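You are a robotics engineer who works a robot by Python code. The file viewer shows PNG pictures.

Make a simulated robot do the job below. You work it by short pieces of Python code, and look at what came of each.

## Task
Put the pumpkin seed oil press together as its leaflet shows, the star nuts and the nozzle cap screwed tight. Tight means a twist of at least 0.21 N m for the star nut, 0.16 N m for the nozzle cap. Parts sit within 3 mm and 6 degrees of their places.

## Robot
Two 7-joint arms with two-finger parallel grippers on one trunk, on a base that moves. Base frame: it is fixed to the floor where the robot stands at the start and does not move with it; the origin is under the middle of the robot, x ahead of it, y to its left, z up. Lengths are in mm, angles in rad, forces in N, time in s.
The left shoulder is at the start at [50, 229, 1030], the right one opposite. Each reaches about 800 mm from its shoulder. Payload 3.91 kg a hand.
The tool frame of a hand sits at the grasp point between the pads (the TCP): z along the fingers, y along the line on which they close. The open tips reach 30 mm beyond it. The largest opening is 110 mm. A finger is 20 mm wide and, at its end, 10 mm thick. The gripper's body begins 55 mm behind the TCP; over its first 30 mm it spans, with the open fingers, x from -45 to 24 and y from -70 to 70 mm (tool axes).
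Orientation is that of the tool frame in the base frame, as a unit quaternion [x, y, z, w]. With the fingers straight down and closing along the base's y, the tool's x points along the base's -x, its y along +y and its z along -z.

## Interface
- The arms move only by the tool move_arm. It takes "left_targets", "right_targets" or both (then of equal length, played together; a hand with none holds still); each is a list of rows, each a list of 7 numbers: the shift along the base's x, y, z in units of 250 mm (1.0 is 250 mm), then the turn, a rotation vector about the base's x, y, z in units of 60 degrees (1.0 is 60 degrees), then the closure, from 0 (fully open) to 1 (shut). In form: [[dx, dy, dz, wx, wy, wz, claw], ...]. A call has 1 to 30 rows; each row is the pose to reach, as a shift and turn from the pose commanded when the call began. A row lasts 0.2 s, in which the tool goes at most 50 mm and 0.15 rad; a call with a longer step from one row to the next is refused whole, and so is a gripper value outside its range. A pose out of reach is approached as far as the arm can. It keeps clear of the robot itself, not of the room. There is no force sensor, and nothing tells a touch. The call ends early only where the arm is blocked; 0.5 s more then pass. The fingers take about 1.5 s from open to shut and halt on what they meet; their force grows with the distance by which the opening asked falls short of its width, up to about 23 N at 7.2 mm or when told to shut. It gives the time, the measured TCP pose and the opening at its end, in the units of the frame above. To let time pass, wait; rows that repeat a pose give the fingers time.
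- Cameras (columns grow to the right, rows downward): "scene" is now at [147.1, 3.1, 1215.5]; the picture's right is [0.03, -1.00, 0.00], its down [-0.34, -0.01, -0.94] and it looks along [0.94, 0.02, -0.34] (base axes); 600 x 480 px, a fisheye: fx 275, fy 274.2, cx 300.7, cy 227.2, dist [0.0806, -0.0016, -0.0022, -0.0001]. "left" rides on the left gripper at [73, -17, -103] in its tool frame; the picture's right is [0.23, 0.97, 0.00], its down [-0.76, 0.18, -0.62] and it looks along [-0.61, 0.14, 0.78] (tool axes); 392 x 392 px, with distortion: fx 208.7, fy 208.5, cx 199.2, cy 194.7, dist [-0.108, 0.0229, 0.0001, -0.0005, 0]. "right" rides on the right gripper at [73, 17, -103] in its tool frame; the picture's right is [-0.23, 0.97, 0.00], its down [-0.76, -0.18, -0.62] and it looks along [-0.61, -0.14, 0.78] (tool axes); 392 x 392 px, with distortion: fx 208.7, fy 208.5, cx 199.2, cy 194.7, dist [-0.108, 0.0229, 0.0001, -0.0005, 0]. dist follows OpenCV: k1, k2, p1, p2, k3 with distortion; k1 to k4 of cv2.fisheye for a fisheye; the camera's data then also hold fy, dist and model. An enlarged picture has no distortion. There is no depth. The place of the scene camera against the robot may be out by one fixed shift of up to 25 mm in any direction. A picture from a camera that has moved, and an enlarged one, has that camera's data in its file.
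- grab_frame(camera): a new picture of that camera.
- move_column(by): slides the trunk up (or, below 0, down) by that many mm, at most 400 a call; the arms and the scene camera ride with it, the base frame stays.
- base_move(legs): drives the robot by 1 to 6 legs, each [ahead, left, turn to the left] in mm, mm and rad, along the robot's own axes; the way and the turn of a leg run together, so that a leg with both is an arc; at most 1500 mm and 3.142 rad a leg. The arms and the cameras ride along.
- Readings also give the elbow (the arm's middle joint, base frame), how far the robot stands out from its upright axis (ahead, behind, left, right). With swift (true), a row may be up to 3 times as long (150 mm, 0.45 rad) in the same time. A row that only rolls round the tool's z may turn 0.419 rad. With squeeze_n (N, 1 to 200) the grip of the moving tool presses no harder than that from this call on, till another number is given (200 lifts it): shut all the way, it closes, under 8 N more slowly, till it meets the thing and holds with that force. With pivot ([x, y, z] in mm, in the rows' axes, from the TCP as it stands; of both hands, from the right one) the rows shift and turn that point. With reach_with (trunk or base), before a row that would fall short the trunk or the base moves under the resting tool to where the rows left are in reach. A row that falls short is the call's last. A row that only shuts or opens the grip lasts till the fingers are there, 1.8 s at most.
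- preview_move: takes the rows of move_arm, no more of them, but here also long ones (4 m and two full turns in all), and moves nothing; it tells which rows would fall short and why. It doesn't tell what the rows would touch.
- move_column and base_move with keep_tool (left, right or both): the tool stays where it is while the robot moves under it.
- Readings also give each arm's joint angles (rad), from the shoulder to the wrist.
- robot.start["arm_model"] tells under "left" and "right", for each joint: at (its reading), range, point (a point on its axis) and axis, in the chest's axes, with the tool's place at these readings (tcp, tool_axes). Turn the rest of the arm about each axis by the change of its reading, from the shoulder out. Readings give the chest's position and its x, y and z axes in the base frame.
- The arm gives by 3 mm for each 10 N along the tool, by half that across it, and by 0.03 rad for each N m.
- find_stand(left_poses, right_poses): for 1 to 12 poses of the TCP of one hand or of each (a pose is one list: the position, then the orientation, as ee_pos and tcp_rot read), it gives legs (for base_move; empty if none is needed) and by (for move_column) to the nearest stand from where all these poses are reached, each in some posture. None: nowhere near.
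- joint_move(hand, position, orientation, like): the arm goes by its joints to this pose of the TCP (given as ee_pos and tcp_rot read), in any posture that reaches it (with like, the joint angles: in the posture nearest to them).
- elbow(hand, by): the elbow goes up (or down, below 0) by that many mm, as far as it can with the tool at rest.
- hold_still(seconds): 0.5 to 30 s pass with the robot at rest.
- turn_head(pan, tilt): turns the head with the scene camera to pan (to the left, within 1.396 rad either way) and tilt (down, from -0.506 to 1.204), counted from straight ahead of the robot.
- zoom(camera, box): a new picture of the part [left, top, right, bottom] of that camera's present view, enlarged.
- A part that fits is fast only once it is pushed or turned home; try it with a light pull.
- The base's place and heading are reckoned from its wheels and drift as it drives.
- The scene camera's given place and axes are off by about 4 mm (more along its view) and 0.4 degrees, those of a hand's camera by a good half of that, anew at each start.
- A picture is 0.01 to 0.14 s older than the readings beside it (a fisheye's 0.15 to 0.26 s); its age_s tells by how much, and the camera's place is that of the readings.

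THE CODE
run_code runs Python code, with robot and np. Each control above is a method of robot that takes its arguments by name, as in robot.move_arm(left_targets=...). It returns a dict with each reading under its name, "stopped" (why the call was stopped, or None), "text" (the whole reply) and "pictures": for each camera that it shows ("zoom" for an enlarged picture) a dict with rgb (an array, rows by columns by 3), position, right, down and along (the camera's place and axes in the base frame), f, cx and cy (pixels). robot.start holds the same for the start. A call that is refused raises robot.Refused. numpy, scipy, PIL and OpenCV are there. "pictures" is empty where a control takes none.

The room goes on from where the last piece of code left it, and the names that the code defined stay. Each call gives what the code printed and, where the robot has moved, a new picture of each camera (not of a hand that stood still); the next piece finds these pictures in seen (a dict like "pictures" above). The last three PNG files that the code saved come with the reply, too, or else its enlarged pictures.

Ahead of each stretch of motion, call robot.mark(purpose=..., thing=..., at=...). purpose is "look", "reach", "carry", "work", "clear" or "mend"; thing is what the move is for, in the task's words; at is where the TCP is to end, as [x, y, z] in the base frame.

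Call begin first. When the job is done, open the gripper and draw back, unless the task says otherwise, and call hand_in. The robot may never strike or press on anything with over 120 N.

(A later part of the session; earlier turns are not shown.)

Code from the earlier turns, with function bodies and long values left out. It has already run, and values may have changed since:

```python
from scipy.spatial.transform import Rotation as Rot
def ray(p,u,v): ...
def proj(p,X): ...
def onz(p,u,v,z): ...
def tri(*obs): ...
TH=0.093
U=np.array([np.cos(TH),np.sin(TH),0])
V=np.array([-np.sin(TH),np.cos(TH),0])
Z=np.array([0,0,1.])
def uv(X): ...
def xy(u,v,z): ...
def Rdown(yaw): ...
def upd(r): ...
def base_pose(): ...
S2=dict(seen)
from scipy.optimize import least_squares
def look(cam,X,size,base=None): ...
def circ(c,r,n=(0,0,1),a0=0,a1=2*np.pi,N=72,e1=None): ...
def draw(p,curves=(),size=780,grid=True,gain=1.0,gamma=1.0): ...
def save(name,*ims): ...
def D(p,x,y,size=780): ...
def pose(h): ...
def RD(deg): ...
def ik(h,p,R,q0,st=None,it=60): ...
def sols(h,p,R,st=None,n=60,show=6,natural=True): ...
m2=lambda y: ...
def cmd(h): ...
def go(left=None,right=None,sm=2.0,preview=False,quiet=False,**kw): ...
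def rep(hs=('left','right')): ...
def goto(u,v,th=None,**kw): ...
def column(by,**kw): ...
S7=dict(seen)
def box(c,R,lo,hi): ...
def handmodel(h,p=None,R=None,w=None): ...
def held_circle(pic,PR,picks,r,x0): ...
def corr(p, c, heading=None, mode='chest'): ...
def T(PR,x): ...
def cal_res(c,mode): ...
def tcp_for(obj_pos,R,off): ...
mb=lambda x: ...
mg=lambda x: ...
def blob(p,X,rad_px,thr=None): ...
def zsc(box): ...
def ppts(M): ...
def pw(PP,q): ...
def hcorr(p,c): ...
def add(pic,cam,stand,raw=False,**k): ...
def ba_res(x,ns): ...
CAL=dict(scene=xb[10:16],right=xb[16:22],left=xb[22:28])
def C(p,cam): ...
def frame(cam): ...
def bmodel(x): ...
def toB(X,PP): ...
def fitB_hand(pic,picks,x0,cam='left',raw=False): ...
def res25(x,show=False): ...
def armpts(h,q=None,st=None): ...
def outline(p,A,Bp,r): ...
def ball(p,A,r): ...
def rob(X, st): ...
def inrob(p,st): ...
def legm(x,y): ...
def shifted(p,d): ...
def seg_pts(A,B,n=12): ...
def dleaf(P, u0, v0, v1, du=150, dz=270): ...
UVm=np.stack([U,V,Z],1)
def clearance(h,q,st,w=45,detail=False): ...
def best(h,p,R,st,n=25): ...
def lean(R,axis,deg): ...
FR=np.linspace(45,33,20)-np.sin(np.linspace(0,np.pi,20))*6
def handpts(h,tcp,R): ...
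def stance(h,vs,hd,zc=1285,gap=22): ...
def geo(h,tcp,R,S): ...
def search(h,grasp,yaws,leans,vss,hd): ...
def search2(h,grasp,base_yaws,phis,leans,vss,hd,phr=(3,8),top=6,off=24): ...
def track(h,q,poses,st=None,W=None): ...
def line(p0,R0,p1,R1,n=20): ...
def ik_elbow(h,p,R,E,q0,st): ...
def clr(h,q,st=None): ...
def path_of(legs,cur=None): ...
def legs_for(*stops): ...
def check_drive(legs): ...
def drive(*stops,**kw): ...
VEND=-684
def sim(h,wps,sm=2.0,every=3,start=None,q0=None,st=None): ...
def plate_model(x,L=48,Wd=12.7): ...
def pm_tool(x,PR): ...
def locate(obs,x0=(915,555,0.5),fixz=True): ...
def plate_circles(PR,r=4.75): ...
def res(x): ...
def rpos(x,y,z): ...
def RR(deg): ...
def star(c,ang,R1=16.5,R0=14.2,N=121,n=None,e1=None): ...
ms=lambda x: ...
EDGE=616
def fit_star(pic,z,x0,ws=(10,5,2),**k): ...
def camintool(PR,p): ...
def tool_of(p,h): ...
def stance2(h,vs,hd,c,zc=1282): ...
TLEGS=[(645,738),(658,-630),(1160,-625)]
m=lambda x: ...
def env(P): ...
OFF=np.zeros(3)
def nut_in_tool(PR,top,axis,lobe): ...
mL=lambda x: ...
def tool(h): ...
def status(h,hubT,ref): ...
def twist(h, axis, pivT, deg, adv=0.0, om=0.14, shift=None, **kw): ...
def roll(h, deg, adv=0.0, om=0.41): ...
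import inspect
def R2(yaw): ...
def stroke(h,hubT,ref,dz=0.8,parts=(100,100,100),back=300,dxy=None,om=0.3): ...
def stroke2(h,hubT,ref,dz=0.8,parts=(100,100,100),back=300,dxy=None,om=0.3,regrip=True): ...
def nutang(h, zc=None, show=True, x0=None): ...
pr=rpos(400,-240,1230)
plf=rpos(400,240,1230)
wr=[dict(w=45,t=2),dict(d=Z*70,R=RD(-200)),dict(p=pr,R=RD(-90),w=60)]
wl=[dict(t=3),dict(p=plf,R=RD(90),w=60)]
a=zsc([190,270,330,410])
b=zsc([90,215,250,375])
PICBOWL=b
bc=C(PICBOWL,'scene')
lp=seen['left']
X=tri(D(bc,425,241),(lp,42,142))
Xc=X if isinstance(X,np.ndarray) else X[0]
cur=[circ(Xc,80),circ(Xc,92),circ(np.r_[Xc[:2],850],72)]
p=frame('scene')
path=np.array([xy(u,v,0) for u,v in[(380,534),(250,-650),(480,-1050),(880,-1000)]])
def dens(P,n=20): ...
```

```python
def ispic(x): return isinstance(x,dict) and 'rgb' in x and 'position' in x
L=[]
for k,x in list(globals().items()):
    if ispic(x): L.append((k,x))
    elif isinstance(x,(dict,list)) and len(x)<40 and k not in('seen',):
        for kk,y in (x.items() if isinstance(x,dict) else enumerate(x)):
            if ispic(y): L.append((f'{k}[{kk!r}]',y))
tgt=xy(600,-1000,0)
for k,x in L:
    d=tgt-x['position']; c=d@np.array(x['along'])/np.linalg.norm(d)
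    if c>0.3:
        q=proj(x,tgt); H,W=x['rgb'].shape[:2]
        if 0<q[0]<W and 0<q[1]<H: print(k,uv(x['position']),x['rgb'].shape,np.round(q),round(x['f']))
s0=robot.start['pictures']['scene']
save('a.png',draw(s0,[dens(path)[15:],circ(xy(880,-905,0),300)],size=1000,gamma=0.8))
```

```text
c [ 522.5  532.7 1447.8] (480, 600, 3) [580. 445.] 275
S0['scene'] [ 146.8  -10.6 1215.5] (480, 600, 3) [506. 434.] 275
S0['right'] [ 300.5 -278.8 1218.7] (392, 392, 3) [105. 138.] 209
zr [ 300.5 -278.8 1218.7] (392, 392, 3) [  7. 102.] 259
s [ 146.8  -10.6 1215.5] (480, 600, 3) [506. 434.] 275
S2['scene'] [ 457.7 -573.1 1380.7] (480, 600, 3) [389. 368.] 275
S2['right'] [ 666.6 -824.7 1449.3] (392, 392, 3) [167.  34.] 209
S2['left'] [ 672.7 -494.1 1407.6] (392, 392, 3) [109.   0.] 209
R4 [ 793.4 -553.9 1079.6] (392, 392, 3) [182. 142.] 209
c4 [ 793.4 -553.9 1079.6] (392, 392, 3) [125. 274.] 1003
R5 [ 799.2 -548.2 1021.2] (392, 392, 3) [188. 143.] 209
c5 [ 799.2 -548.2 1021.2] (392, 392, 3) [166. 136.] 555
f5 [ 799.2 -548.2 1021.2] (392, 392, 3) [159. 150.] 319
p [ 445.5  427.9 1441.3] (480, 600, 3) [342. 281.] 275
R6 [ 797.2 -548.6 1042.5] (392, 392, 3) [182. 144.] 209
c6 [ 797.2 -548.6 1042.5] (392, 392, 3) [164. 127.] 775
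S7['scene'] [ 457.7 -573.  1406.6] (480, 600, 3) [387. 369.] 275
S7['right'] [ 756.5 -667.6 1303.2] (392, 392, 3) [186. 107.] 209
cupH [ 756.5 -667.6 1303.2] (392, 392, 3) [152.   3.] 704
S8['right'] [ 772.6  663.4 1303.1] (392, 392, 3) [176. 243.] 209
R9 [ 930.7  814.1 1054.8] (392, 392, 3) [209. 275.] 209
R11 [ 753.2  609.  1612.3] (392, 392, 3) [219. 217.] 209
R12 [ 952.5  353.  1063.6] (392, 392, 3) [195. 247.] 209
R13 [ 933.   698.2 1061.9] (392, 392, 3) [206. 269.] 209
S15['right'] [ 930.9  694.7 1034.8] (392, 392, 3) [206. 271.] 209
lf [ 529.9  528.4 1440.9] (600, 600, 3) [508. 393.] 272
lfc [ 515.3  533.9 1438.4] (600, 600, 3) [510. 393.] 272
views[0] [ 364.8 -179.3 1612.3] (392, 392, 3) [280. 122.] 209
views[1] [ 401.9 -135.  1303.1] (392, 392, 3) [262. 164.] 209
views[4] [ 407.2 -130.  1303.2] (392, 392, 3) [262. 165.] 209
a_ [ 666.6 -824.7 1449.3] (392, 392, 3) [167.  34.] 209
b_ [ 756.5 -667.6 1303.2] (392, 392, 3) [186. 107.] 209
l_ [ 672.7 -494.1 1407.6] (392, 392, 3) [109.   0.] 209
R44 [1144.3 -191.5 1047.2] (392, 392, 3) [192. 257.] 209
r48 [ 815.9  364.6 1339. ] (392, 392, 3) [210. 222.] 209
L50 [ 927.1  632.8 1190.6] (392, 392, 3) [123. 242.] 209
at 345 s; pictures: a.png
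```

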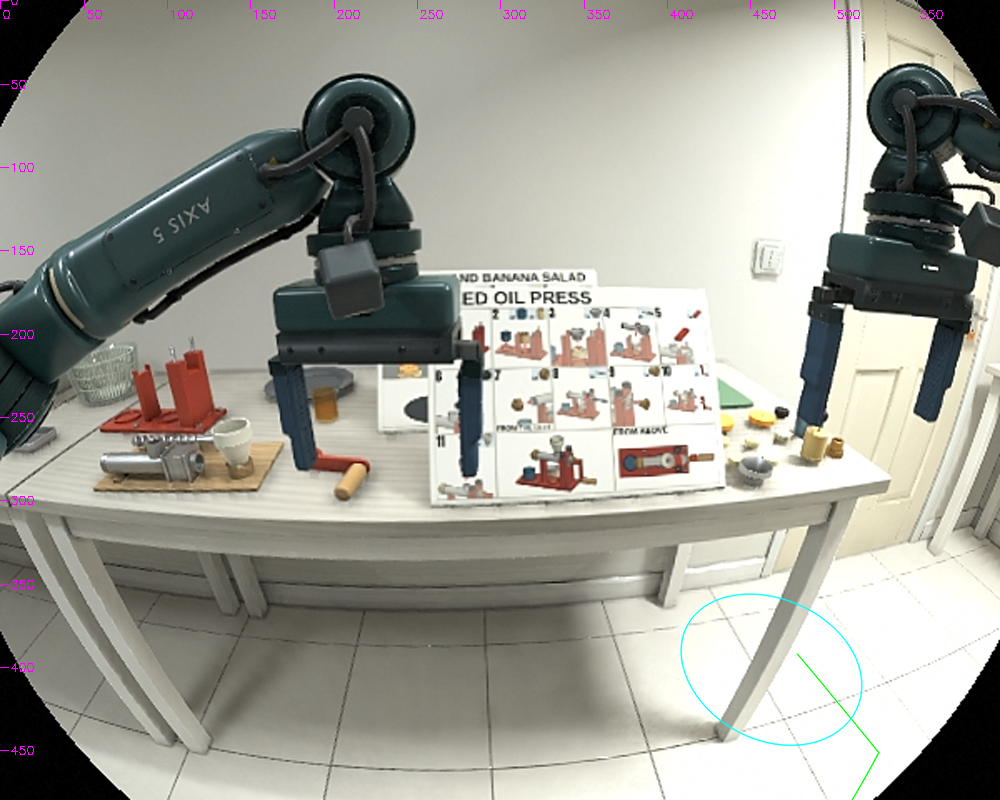

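```python
s0c=C(s0,'scene') if 'hd' in s0 else s0
o,d=ray(s0c,461,155); X=o+d*((1243-o@U)/(d@U)); print('switch',uv(X))
o,d=ray(s0c,582,200); X2=o+d*((1200-o@U)/(d@U)); print('handle?',uv(X2))
print('side table leg',uv(onz(s0c,562,332,0)))
save('a.png',draw(S2['scene'],[dens(path)[25:],circ(xy(880,-905,0),300),X],size=1000,gamma=0.8))
save('b.png',draw(S7['scene'],[],size=1000,gamma=0.8))
```

```text
switch [1243.  -803.3 1148.1]
handle? [ 1200.  -1764.2   969. ]
side table leg [ 1124.7 -1992.8     0. ]
at 345 s; pictures: a.png, b.png
```

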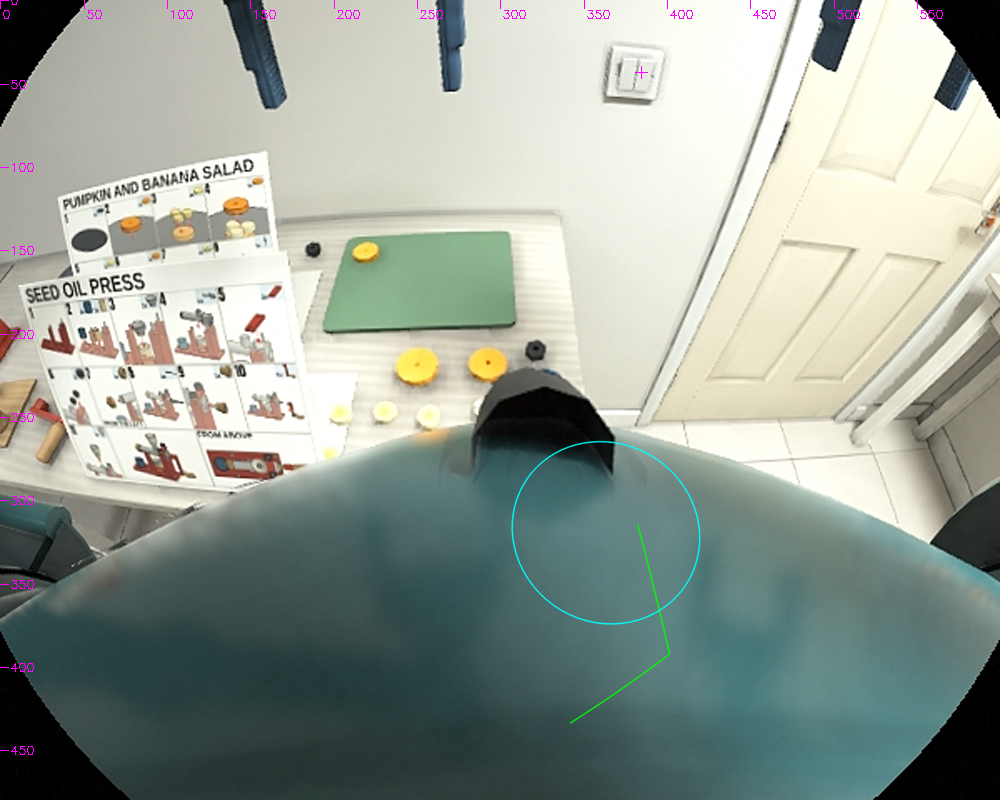

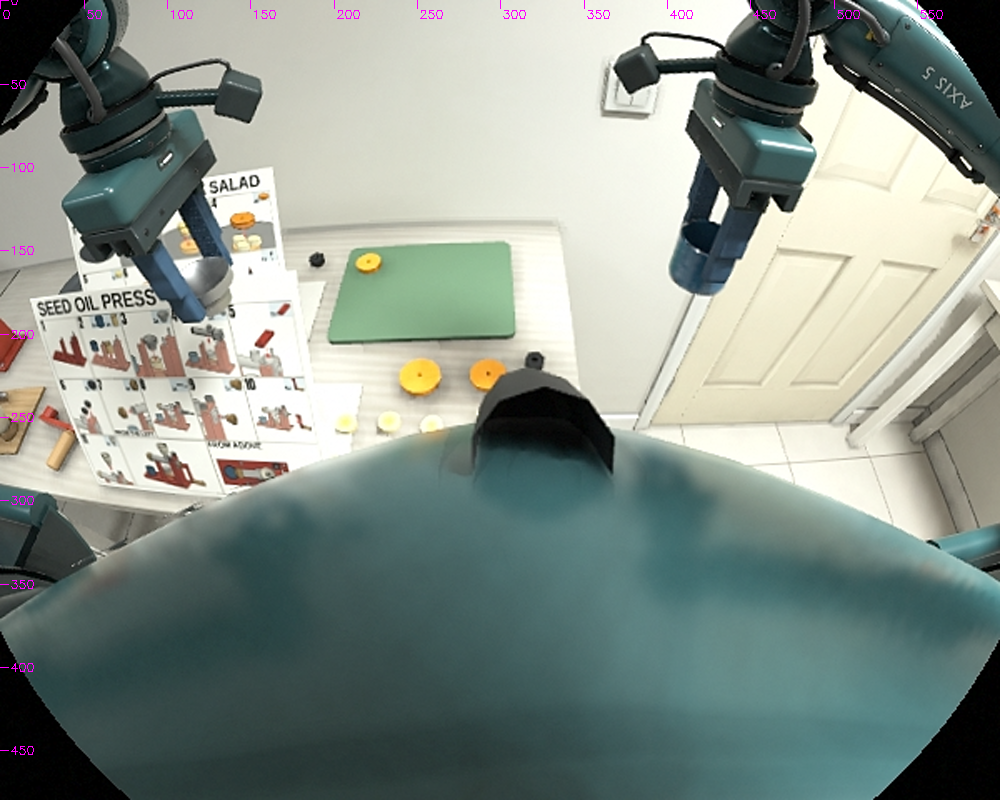

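```python
print('FR',FR)
CAP=xy(1177,-78,850)
def Rcap(lam,phi,rollz=0):
    d=np.sin(np.radians(phi))*U+np.cos(np.radians(phi))*V
    z=np.sin(np.radians(lam))*d-np.cos(np.radians(lam))*Z; x=np.cos(np.radians(lam))*d+np.sin(np.radians(lam))*Z
    R=np.stack([x,np.cross(z,x),z],1); return lean(R,z,rollz)
res=[]
for bu,bv,hd in[(880,-910,150),(900,-910,150),(920,-915,150),(880,-910,165),(900,-910,165),(900,-900,135)]:
  for zc in(1100,1180):
    t=np.radians(hd); S=np.array([bu+50*np.cos(t)+229*np.sin(t),bv+50*np.sin(t)-229*np.cos(t),zc])
    for lam in(25,30,35,40):
        for phi in(25,35,45):
            R=Rcap(lam,phi); tcp=CAP+Z*10-R[:,2]*25
            g=geo('right',tcp,R,S)
            if g is None: continue
            ch,L,out=g; ok=[(o[1],round(o[0])) for o in out if o[1]<=90]
            res.append((min(ch,min(o[1] for o in ok if o[0]<=45)),bu,bv,hd,zc,lam,phi,round(ch),round(L),ok))
res.sort(key=lambda r:-r[0])
for r in [r for r in res if r[8]<590][:25]: print(r[1:])
```

```text
FR [45.  43.4 41.8 40.2 38.8 37.4 36.2 35.1 34.1 33.3 32.7 32.2 31.9 31.8
 31.7 31.8 32.  32.3 32.6 33. ]
(920, -915, 150, 1180, 35, 35, 28, 545, [(0, 29), (15, 43), (30, 56), (45, 32), (60, 12), (75, 0), (90, -2)])
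(900, -910, 150, 1100, 35, 35, 28, 529, [(0, 26), (15, 42), (30, 57), (45, 35), (60, 12), (75, -1), (90, -5)])
(900, -910, 150, 1180, 35, 35, 28, 545, [(0, 26), (15, 40), (30, 53), (45, 41), (60, 22), (75, 11), (90, 9)])
(920, -915, 150, 1180, 40, 35, 31, 535, [(0, 26), (15, 40), (30, 54), (45, 29), (60, 7), (75, -5), (90, -7)])
(900, -910, 150, 1100, 40, 35, 31, 517, [(0, 25), (15, 41), (30, 56), (45, 31), (60, 7), (75, -7), (90, -11)])
(920, -915, 150, 1100, 35, 35, 28, 529, [(0, 30), (15, 46), (30, 55), (45, 25), (60, 2), (75, -12), (90, -16)])
(900, -900, 135, 1100, 30, 45, 24, 556, [(0, 28), (15, 42), (30, 54), (45, 29), (60, 9), (75, -3), (90, -7)])
(900, -900, 135, 1180, 30, 45, 24, 570, [(0, 28), (15, 40), (30, 51), (45, 38), (60, 22), (75, 12), (90, 9)])
(880, -910, 150, 1100, 35, 35, 28, 535, [(0, 23), (15, 39), (30, 53), (45, 49), (60, 27), (75, 14), (90, 11)])
(880, -910, 150, 1100, 30, 35, 22, 549, [(0, 26), (15, 41), (30, 55), (45, 54), (60, 35), (75, 23), (90, 19)])
(880, -910, 150, 1180, 30, 35, 22, 562, [(0, 27), (15, 40), (30, 51), (45, 61), (60, 45), (75, 35), (90, 34)])
(900, -910, 150, 1100, 30, 35, 22, 543, [(0, 30), (15, 45), (30, 59), (45, 40), (60, 19), (75, 7), (90, 3)])
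(900, -910, 150, 1180, 30, 35, 22, 557, [(0, 31), (15, 44), (30, 56), (45, 46), (60, 29), (75, 19), (90, 16)])
(920, -915, 150, 1100, 30, 35, 22, 543, [(0, 34), (15, 49), (30, 57), (45, 29), (60, 8), (75, -5), (90, -8)])
(920, -915, 150, 1180, 30, 35, 22, 556, [(0, 35), (15, 48), (30, 59), (45, 36), (60, 18), (75, 8), (90, 5)])
(880, -910, 150, 1100, 40, 35, 31, 522, [(0, 22), (15, 38), (30, 53), (45, 45), (60, 22), (75, 8), (90, 5)])
(880, -910, 150, 1180, 35, 35, 28, 550, [(0, 22), (15, 37), (30, 49), (45, 55), (60, 37), (75, 27), (90, 25)])
(900, -910, 150, 1180, 40, 35, 31, 534, [(0, 22), (15, 37), (30, 51), (45, 38), (60, 17), (75, 6), (90, 3)])
(920, -915, 150, 1180, 30, 45, 24, 565, [(0, 22), (15, 34), (30, 46), (45, 51), (60, 34), (75, 24), (90, 21)])
(900, -900, 135, 1100, 35, 45, 34, 545, [(0, 22), (15, 37), (30, 50), (45, 26), (60, 4), (75, -9), (90, -13)])
(900, -900, 135, 1180, 30, 35, 22, 560, [(0, 41), (15, 54), (30, 47), (45, 22), (60, 4), (75, -7), (90, -10)])
(880, -910, 150, 1100, 40, 25, 21, 517, [(0, 41), (15, 57), (30, 62), (45, 32), (60, 9), (75, -5), (90, -8)])
(880, -910, 150, 1180, 40, 25, 21, 535, [(0, 39), (15, 54), (30, 64), (45, 37), (60, 18), (75, 7), (90, 6)])
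(900, -910, 150, 1180, 40, 25, 21, 529, [(0, 42), (15, 57), (30, 52), (45, 23), (60, 3), (75, -9), (90, -10)])
(880, -910, 165, 1100, 40, 25, 21, 530, [(0, 32), (15, 48), (30, 63), (45, 72), (60, 52), (75, 41), (90, 39)])
at 345 s; pictures: none, as the robot has not moved
```

```python
for bu,bv,hd,zc in[(870,-910,150,1284),(880,-910,150,1284),(880,-920,150,1284),(880,-910,150,1230)]:
    t=np.radians(hd); S=np.array([bu+50*np.cos(t)+229*np.sin(t),bv+50*np.sin(t)-229*np.cos(t),zc])
    R=Rcap(35,35); g=geo('right',CAP+Z*10-R[:,2]*25,R,S); print(bu,bv,hd,zc,round(g[0]),round(g[1]),[(o[1],round(o[0])) for o in g[2]])
stops=[(240,-640,0),(330,-930,35),(520,-1070,65)]
w=check_drive(legs_for(*stops)); print(legs_for(*stops))
assert min(w.values())>50
robot.mark(purpose='reach',thing='nozzle cap',at=(CAP+Z*25).tolist())
upd(robot.turn_head(pan=-0.1,tilt=0.5))
drive(*stops)
p=frame('scene'); pc=C(p,'scene')
z=look('scene',CAP+Z*15,150,base=pc); z['hd']=base_pose()[2]
PICCAP1=z; PICEND1=p
save('a.png',draw(C(z,'scene'),[circ(CAP,20)]))
```

```text
870 -910 150 1284 28 589 [(0, 20), (15, 29), (30, 38), (45, 45), (60, 50), (75, 55), (90, 59), (105, 60), (120, 61), (135, 59), (150, 56), (165, 52), (180, 45)]
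880 -910 150 1284 28 586 [(0, 22), (15, 32), (30, 40), (45, 47), (60, 53), (75, 58), (90, 61), (105, 63), (120, 64), (135, 62), (150, 59), (165, 54), (180, 48)]
880 -920 150 1284 28 595 [(0, 23), (15, 31), (30, 38), (45, 44), (60, 49), (75, 54), (90, 57), (105, 59), (120, 59), (135, 58), (150, 55), (165, 51), (180, 46)]
880 -910 150 1230 28 565 [(0, 22), (15, 35), (30, 46), (45, 55), (60, 50), (75, 42), (90, 41), (105, 48), (120, 62), (135, 74), (150, 70), (165, 65), (180, 57)]
clearances {'thigh': 168, 'tleg': 78, 'left': 167, 'lefttip': 126, 'right': 136, 'righttip': 89}
[[-140.2890053861219, -1174.5942689390097, 0.0], [-1.39169389011866, -308.41440280882347, 0.6108652381980153], [15.054808809154377, -238.25097545828297, 0.5235987755982989]]
base [  501.2 -1055.6] 64.9
at 363 s; pictures: scene, right, left, a.png
```

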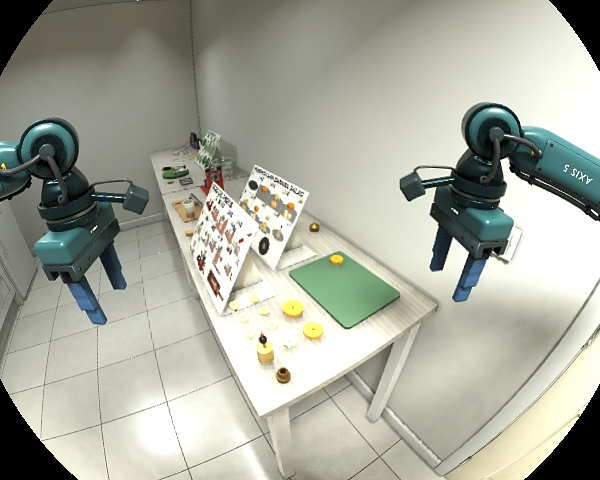

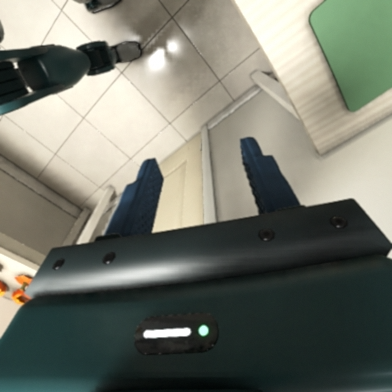

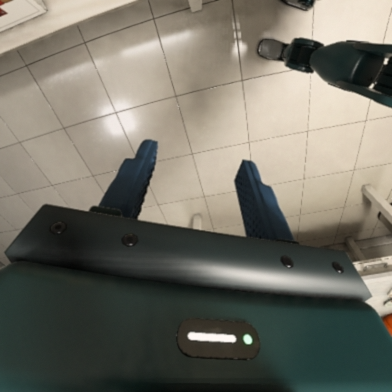

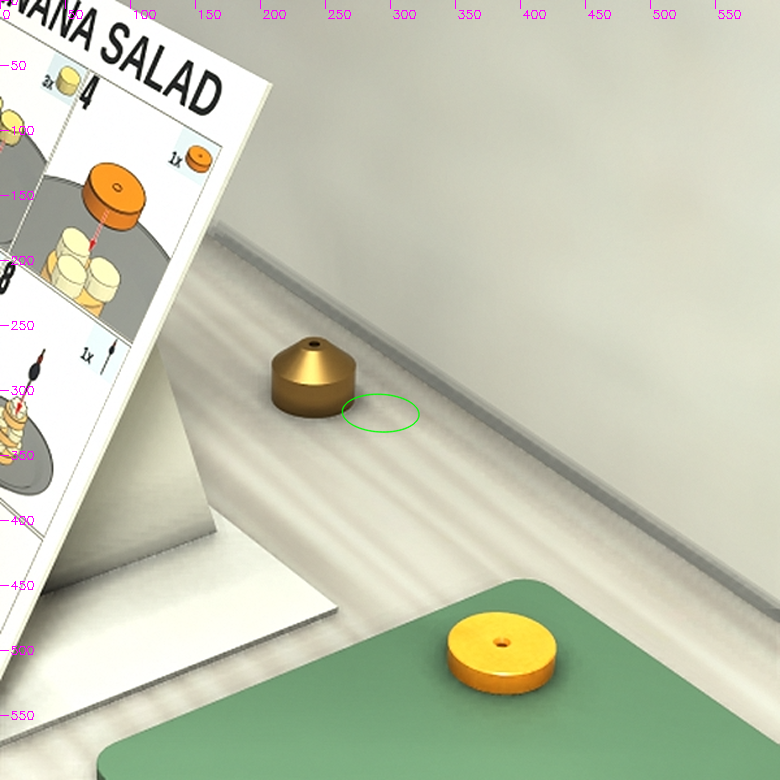

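```python
zb=zsc([253,345,313,405]); zcap=zsc([289,202,339,252]); zt=zsc([230,225,450,445])
PICBUSH1=zb; PICCAP2=zcap; PICT=zt
save('a.png',draw(zb),draw(zcap)); save('b.png',draw(zt,size=1200))
```

```text
at 363 s; pictures: a.png, b.png
```

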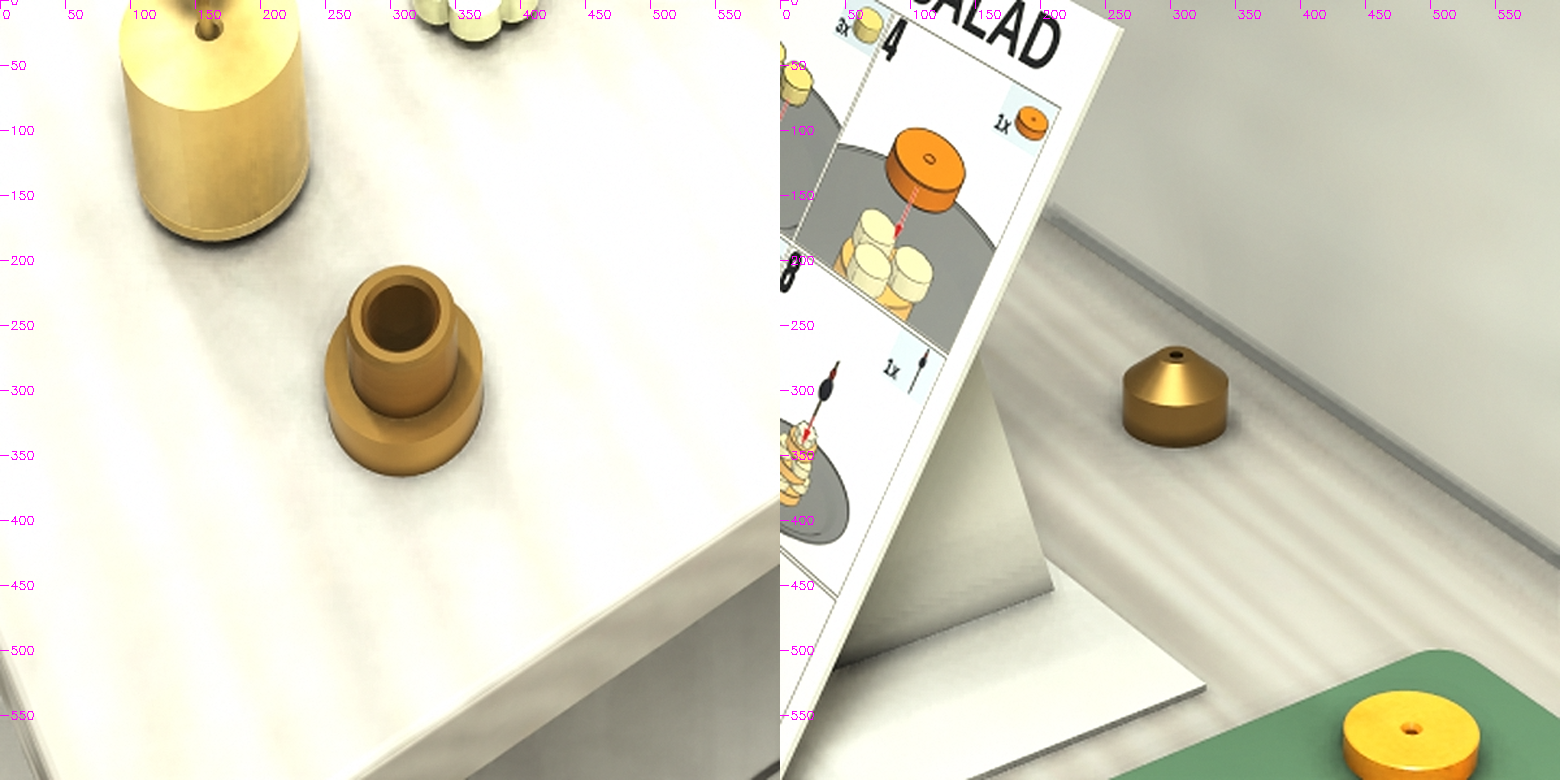

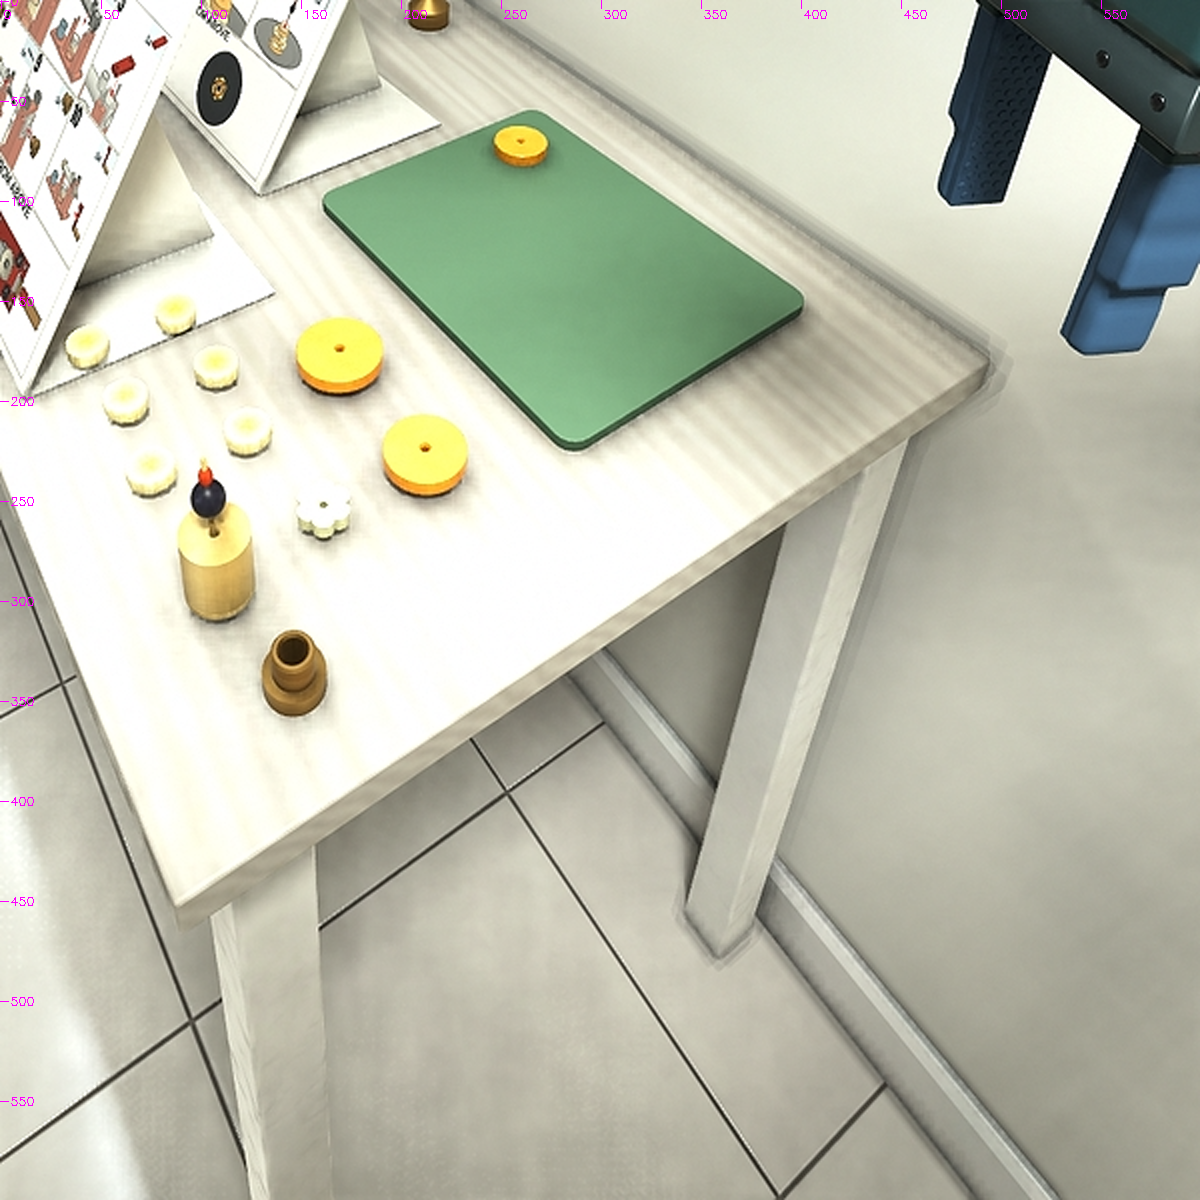

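```python
ztc=C(zt,'scene'); zbc=C(zb,'scene'); zcc=C(zcap,'scene')
P={}
for n,(x,y) in dict(FR=(175,906),BR=(990,358),F2=(15,530),B2=(470,35),leafR=(262,193),leafFR=(22,397),boardFR=(570,447),boardBR=(803,303),boardFL=(322,203),slice1=(339,360),slice2=(425,460),flower=(323,520),pear=(218,587),bush=(294,685)).items():
    P[n]=uv(onz(ztc,*D(ztc,x,y,1200)[1:],850)); print(n,P[n])
e=P['BR']-P['FR']; print('end edge dir',np.degrees(np.arctan2(e[1],e[0])),np.linalg.norm(e)); e2=P['B2']-P['BR']; print('back edge',np.degrees(np.arctan2(e2[1],e2[0]))); e3=P['F2']-P['FR']; print('front',np.degrees(np.arctan2(e3[1],e3[0])))
def fitrev(pic,items,x0,z0=850):
    # items: (kind,r_idx,z_idx,(x,y)) a pick lies on the circle of radius x[r_idx] at height x[z_idx]
    def res(x):
        o=[]
        for ri,zi,px in items:
            zz=z0+(x[zi] if zi else 0); X=onz(pic,*D(pic,*px)[1:],zz); o.append(np.hypot(*(uv(X)[:2]-x[:2])) -(x[ri] if ri else 0))
        return o
    def res(x):
        o=[]
        for ri,zi,px in items:
            zz=z0+(x[zi] if zi else 0); X=onz(pic,*D(pic,*px)[1:],zz); d=np.array([X@U,X@V])-x[:2]
            if ri: o.append(np.hypot(*d)-x[ri])
            else: o.extend(d)
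        return o
    s=least_squares(res,x0); print(np.round(s.x,1).tolist(),'rms',round(float(np.sqrt(np.mean(s.fun**2))),2)); return s.x
# cap: u,v,R,hskirt,htip,rtip
xc=fitrev(zcc,[(2,0,(395,447)),(2,0,(343,422)),(2,0,(448,422)),(2,0,(360,440)),(2,0,(430,441)),(2,3,(395,407)),(2,3,(343,381)),(2,3,(448,381)),(2,3,(360,400)),(2,3,(430,401)),(0,4,(396,355)),(5,4,(380,355)),(5,4,(412,355))],[1160,-40,22,18,32,6])
# bush: u,v,Rfl,hfl,rsp,htop,rin
xb=fitrev(zbc,[(2,0,(403,476)),(2,0,(350,456)),(2,0,(460,452)),(2,0,(333,425)),(2,3,(403,446)),(2,3,(325,372)),(2,3,(483,365)),(2,3,(350,427)),(2,3,(460,421)),(4,3,(403,418)),(4,3,(351,375)),(4,3,(457,372)),(4,5,(402,266)),(4,5,(402,361)),(4,5,(348,314)),(4,5,(454,312)),(6,5,(402,275)),(6,5,(402,352)),(6,5,(361,314)),(6,5,(440,312))],[700,-610,16.5,10,11,30,8])
cc=xy(xc[0],xc[1],850); cb=xy(xb[0],xb[1],850)
save('a.png',draw(zbc,[circ(cb,xb[2]),circ(cb+Z*xb[3],xb[2]),circ(cb+Z*xb[3],xb[4]),circ(cb+Z*xb[5],xb[4]),circ(cb+Z*xb[5],xb[6])]),draw(zcc,[circ(cc,xc[2]),circ(cc+Z*xc[3],xc[2]),circ(cc+Z*xc[4],xc[5])]))
print('strut foot',uv(onz(zcc,*D(zcc,273,590)[1:],852)),'base corner',uv(onz(zcc,*D(zcc,426,686)[1:],852)),'leaf top',uv(onz(zcc,*D(zcc,343,30)[1:],1118)),'back edge',uv(onz(zcc,*D(zcc,500,378)[1:],850)))
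```

```text
FR [ 611.7 -676.4  850. ]
BR [1233.6 -656.9  850. ]
F2 [ 600.9 -447.4  850. ]
B2 [1177.2  -94.1  850. ]
leafR [ 869.6 -227.5  850. ]
leafFR [ 632.4 -347.3  850. ]
boardFR [ 927.3 -567.4  850. ]
boardBR [1162.8 -551.9  850. ]
boardFL [ 907.3 -265.1  850. ]
slice1 [ 834.5 -426.4  850. ]
slice2 [ 840.7 -528.7  850. ]
flower [ 763.6 -534.5  850. ]
pear [ 691.1 -542.8  850. ]
bush [ 703.2 -614.6  850. ]
end edge dir 1.7924309379107348 622.2235364320865
back edge 95.72442199228952
front 92.69354107558142
[1155.5, -46.5, 22.1, 19.0, 31.6, 6.7] rms 0.24
[703.9, -614.4, 16.8, 10.9, 11.0, 30.0, 8.4] rms 0.3
strut foot [1041.7 -137.2  852. ] base corner [1056.5 -220.4  852. ] leaf top [1009.3 -230.  1118. ] back edge [1216.1  -37.4  850. ]
at 363 s; pictures: a.png
```

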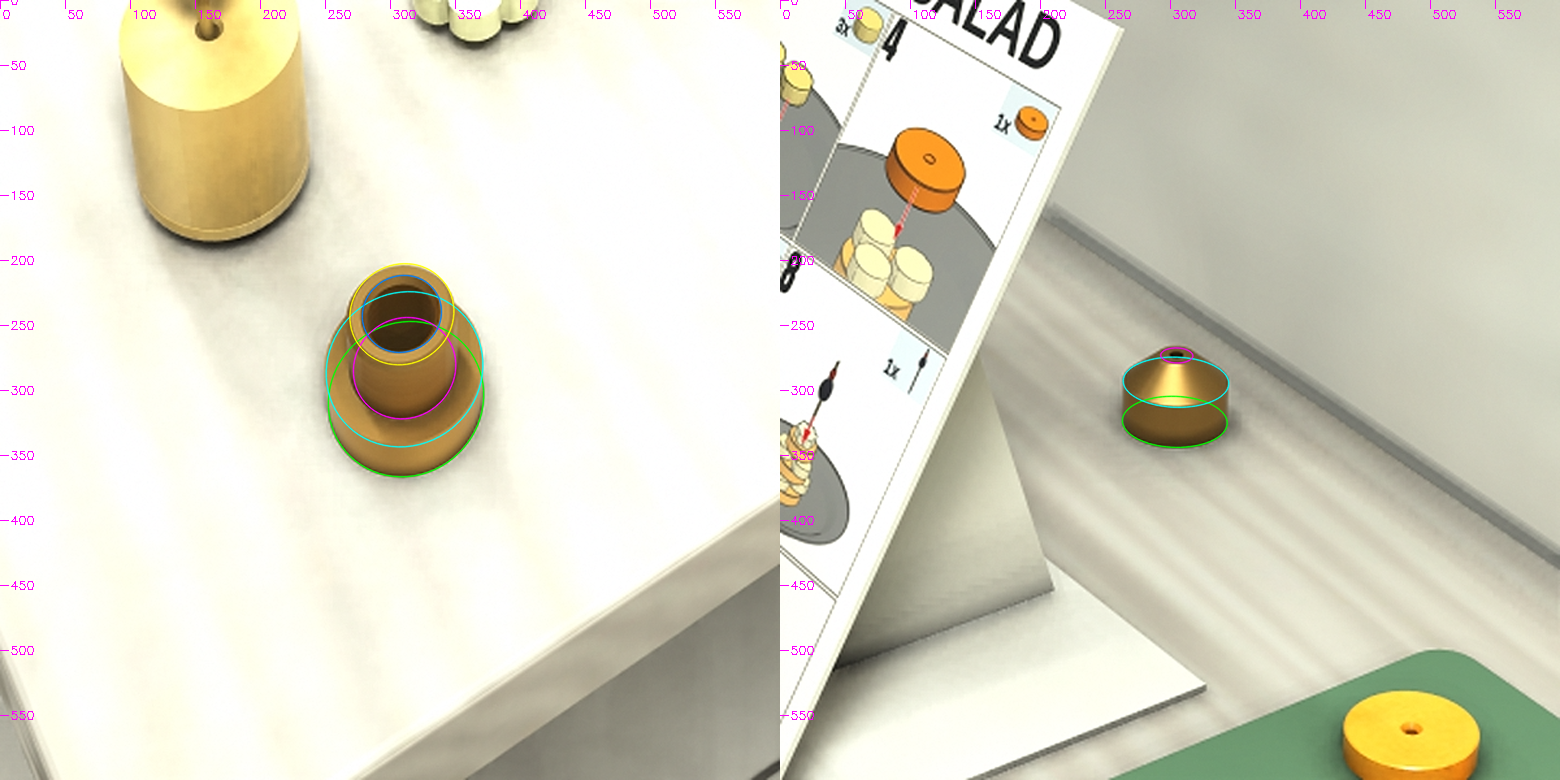

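```python
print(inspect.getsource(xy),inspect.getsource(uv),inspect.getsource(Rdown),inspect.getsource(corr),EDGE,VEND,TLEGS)
def reframe(dth,Xcur,true_uv):
    global TH,U,V,UVm,OFF,EDGE,VEND,TLEGS
    TH=TH+np.radians(dth); U=np.array([np.cos(TH),np.sin(TH),0]); V=np.array([-np.sin(TH),np.cos(TH),0]); UVm=np.stack([U,V,Z],1)
    OFF=np.array([Xcur@U-true_uv[0],Xcur@V-true_uv[1],0]); EDGE=617+OFF[0]; VEND=-684+OFF[1]; TLEGS=[(a+OFF[0],b+OFF[1]) for a,b in[(645,738),(658,-630),(1160,-625)]]
    print('TH',TH,'OFF',OFF.round(1))
def tt(u,v,z): return xy(u+OFF[0],v+OFF[1],z)
def tv(X): return np.round(uv(X)-OFF,1)
print(UVm,U,V)
FRc=xy(*P['FR']); CAPc=cc.copy(); BUSHc=cb.copy(); PEARc=xy(*P['pear'])
TH0=TH
reframe(1.8,FRc,(617,-684))
print('cap',tv(CAPc),'bush',tv(BUSHc),'pear',tv(PEARc),'base',tv(np.r_[base_pose()[:2],0]),np.degrees(base_pose()[2]-TH))
def ts(*st): return [(u+OFF[0],v+OFF[1],h) for u,v,h in st]
stops=ts((590,-1080,115),(760,-1030,150),(880,-915,150))
w=check_drive(legs_for(*stops)); print(legs_for(*stops))
```

```text
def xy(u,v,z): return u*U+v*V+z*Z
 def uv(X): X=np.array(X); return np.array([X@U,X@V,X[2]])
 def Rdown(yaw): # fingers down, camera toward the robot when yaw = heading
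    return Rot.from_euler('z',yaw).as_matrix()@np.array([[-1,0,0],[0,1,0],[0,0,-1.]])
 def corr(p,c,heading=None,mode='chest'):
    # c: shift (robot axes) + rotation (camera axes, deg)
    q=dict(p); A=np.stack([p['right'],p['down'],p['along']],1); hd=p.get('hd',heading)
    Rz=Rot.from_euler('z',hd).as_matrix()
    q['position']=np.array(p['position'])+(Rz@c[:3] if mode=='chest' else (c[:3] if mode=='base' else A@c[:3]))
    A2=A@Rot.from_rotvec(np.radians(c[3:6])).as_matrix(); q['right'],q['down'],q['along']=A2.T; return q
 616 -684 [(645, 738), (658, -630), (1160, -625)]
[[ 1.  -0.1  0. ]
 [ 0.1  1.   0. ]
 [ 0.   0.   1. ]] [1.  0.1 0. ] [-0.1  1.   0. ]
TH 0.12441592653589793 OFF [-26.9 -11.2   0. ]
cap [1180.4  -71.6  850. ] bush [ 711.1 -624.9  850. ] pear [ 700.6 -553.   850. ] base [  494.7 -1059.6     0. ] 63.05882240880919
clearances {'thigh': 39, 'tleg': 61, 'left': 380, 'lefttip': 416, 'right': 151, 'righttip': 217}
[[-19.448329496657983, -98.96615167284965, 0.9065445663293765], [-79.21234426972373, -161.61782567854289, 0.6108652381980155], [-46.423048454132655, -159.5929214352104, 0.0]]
at 363 s; pictures: none, as the robot has not moved
```

```python
drive(*stops)
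print('base',tv(np.r_[base_pose()[:2],0]),np.degrees(base_pose()[2]-TH))
p=frame('scene'); pc=C(p,'scene'); r_=frame('right')
edge=dens(np.array([tt(617,-300,850),tt(617,-684,850),tt(1239,-684,850),tt(1239,0,850)]))
cur=[edge,circ(BUSHc,16.8),circ(CAPc,22),circ(PEARc,20)]
save('a.png',draw(pc,cur,size=1000),draw(r_,cur))
```

```text
base [ 841.  -917.6] 151.7
base [ 867.9 -906.3    0. ] 151.69539331554753
at 369 s; pictures: scene, right, left, a.png
```

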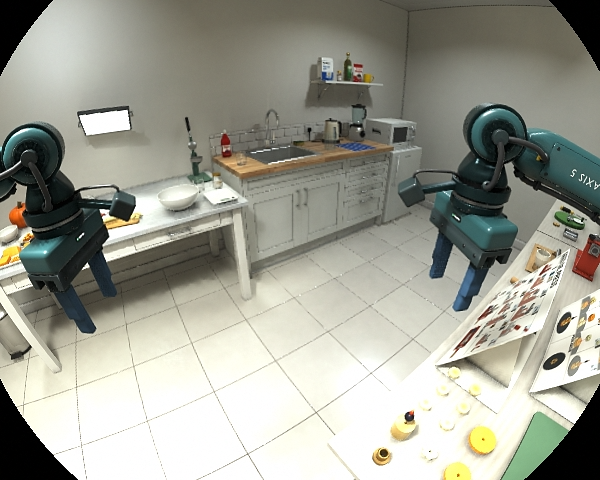

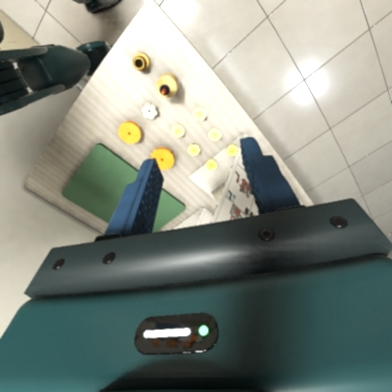

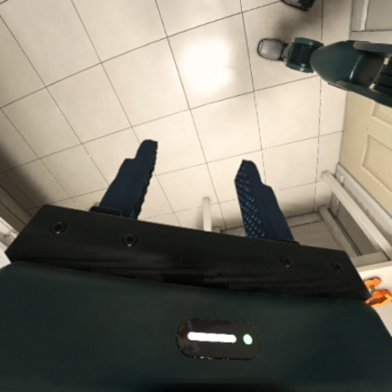

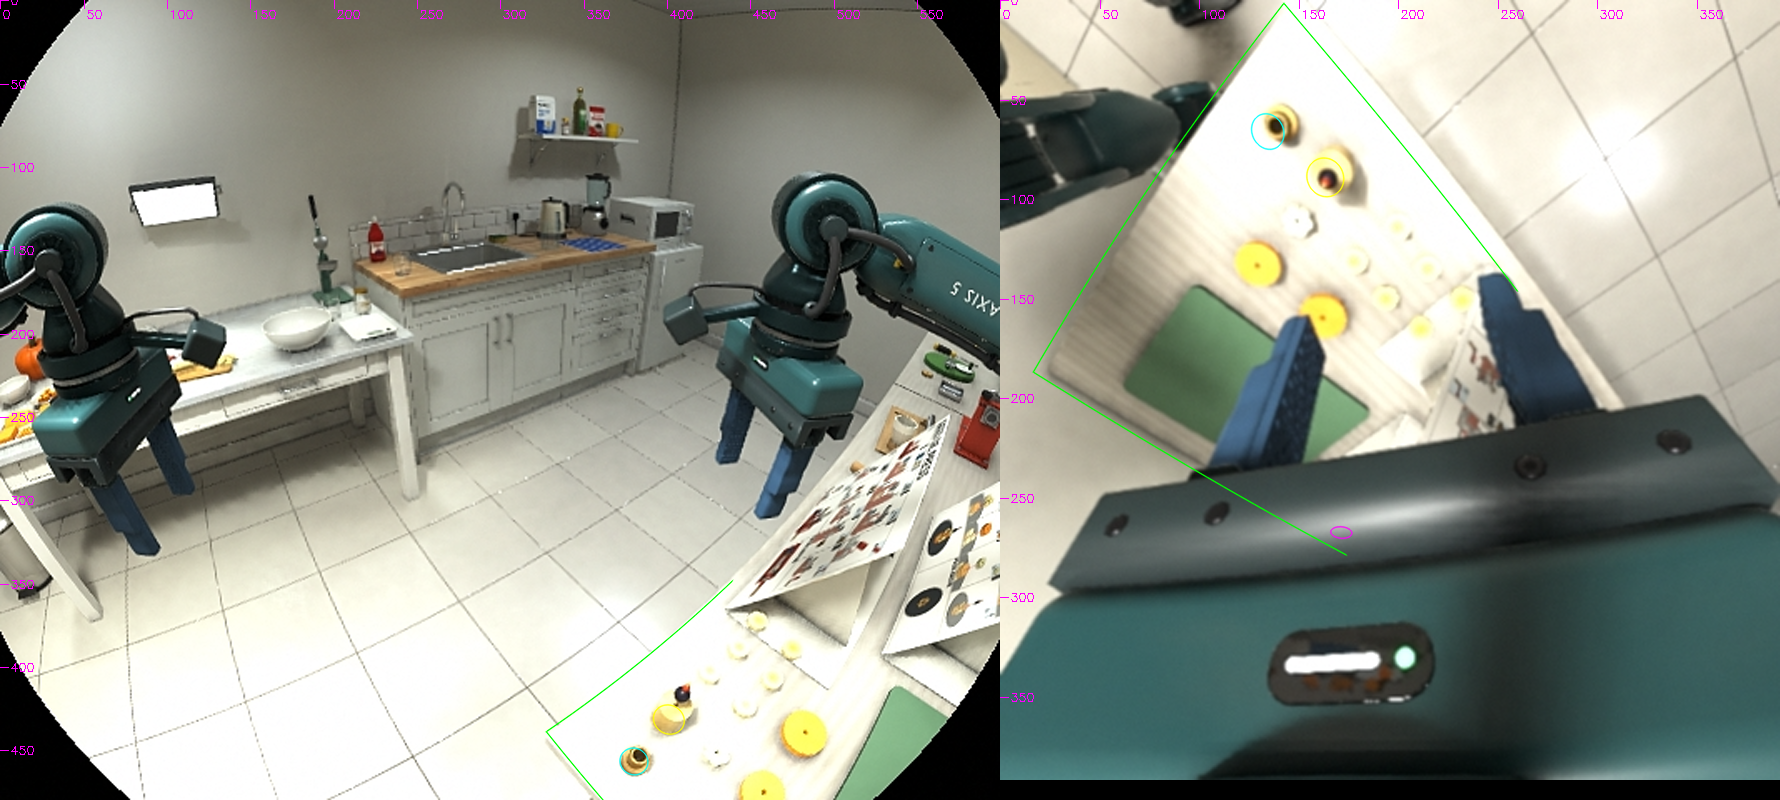

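```python
zr1=look('right',tt(780,-560,860),260); zs1=zsc([360,380,520,480]) if False else zsc([365,375,515,480-1])
print(zs1['rgb'].shape)
save('a.png',draw(zs1,gamma=1.5,size=1000),draw(zr1,gamma=1.5))
```

```text
(600, 600, 3)
at 369 s; pictures: a.png
```

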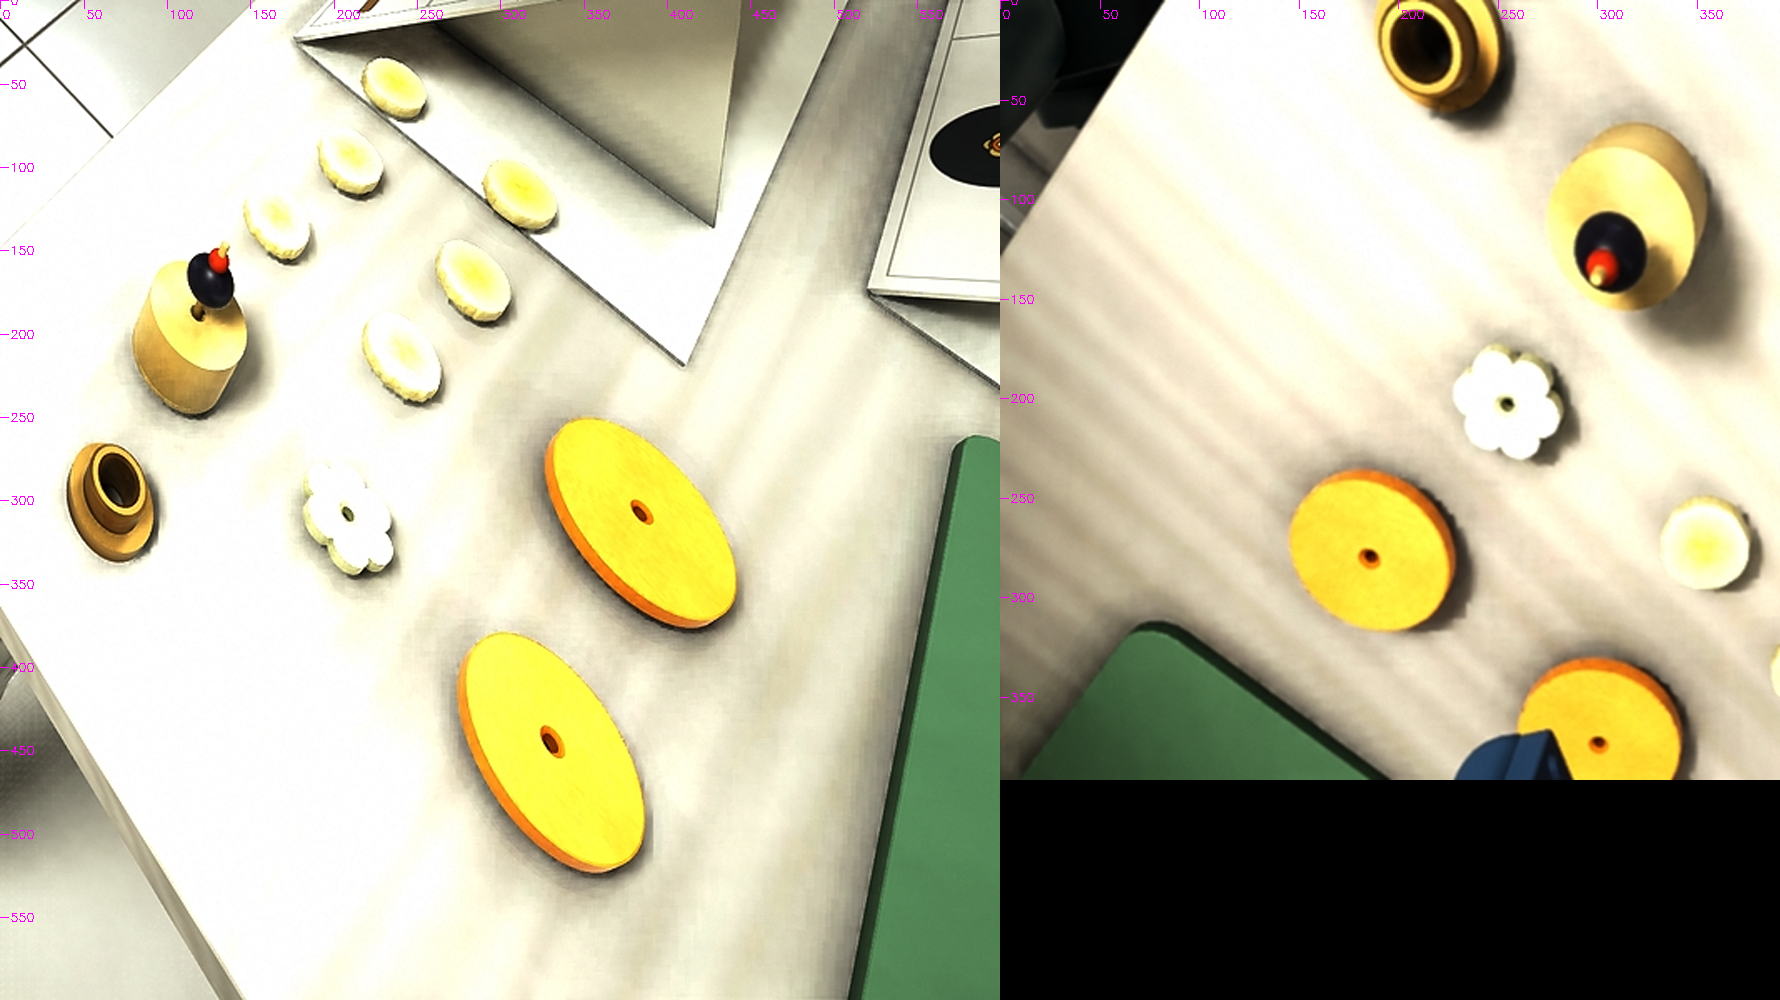

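```python
zs1c=C(zs1,'scene')
pk=dict(bush=((118,481),(420,48),(293,650),880),flower=((348,513),(506,404),(323,505),862),slice2=((553,742),(370,557),(425,447),862),slice1=((642,512),(598,742),(339,348),862),skew=((226,245),(597,280),(204,460),950))
for n,(a,b,c_,zz) in pk.items():
    X,e=tri(D(zs1c,*a,1000),D(zr1,*b)); X2,e2=tri(D(zs1,*a,1000),D(zr1,*b)); X3,e3=tri(D(ztc,*c_,1200),D(zs1c,*a,1000))
    print(n,'tri',tv(X),e,'raw',tv(X2),e2,'| scene',tv(onz(*D(zs1c,*a,1000),zz)),'hand',tv(onz(*D(zr1,*b),zz)),'prev',tv(onz(*D(ztc,*c_,1200),zz)))
print(CAL)
```

```text
bush tri [ 706.1 -618.4  850.2] [6.1, 6.1] raw [ 699.3 -615.9  876. ] [5.7, 5.7] | scene [ 713.3 -626.1  880. ] hand [ 693.4 -618.5  880. ] prev [ 710.9 -625.1  880. ]
flower tri [ 769.  -537.2  836.8] [5.9, 5.9] raw [ 760.  -538.5  862.1] [6.2, 6.2] | scene [ 772.8 -545.7  862. ] hand [ 754.6 -542.2  862. ] prev [ 774.1 -546.   862. ]
slice2 tri [ 846.6 -535.5  839.4] [5.7, 5.7] raw [ 834.8 -536.7  862.4] [6.1, 6.1] | scene [ 847.5 -542.6  862. ] hand [ 829.4 -540.4  862. ] prev [ 850.3 -543.4  862. ]
slice1 tri [ 842.1 -428.7  837.1] [5.6, 5.6] raw [ 831.  -434.4  860.3] [6.6, 6.6] | scene [ 842.5 -440.6  862. ] hand [ 824.2 -439.6  862. ] prev [ 847.4 -441.6  862. ]
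skew tri [ 690.5 -547.6  936.3] [5.8, 5.8] raw [ 684.6 -548.6  959.5] [6.1, 6.1] | scene [ 696.6 -551.5  950. ] hand [ 681.9 -551.7  950. ] prev [ 701.5 -548.2  950. ]
{'scene': array([-14.5,   5.5,  -2.5,  -0. ,  -0.4,  -0.4]), 'right': array([ 1.3, -0.6, -0.1, -0.3,  0.2, -0.1]), 'left': array([0., 0., 0., 0., 0., 0.])}
at 369 s; pictures: none, as the robot has not moved
```

```python
ims=[]
for h in('left','right'):
    X=pose(h)[0]; z=look('scene',X,150,base=pc); z['hd']=base_pose()[2]
    ims.append(draw(C(z,'scene'),handmodel(h)[:2],gamma=0.8))
save('a.png',*ims)
rep(); PRr=tool('right'); print(uv(PRr[0]),np.degrees(Rot.from_matrix(PRr[1]@pose('right')[1].T).as_rotvec()))
print(uv(zr1['position']),uv(r_['position']),uv(p['position']))
```

```text
left uvz [ 373.6 -946.4 1228.2] err [0. 0. 0.] roterr deg [0. 0. 0.] w 59.2 j [2.14, 0.98, -1.82, 1.96, -1.2, 1.67, -0.62] elb [  429.  -1238.5  1382. ]
right uvz [ 603.6 -522.7 1231.1] err [0. 0. 0.] roterr deg [0. 0. 0.] w 59.2 j [1.92, 0.98, -1.54, 1.96, -1.27, 1.78, -0.55] elb [ 867.4 -396.3 1350.9]
t 368.8 chest [ 839.7 -922.2 1285.3]
[ 603.3 -525.9 1230. ] [-0.1 -0.2  0.2]
[ 553.7 -581.6 1333. ] [ 553.7 -581.6 1333. ] [ 720.2 -843.7 1452.6]
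at 369 s; pictures: a.png
```

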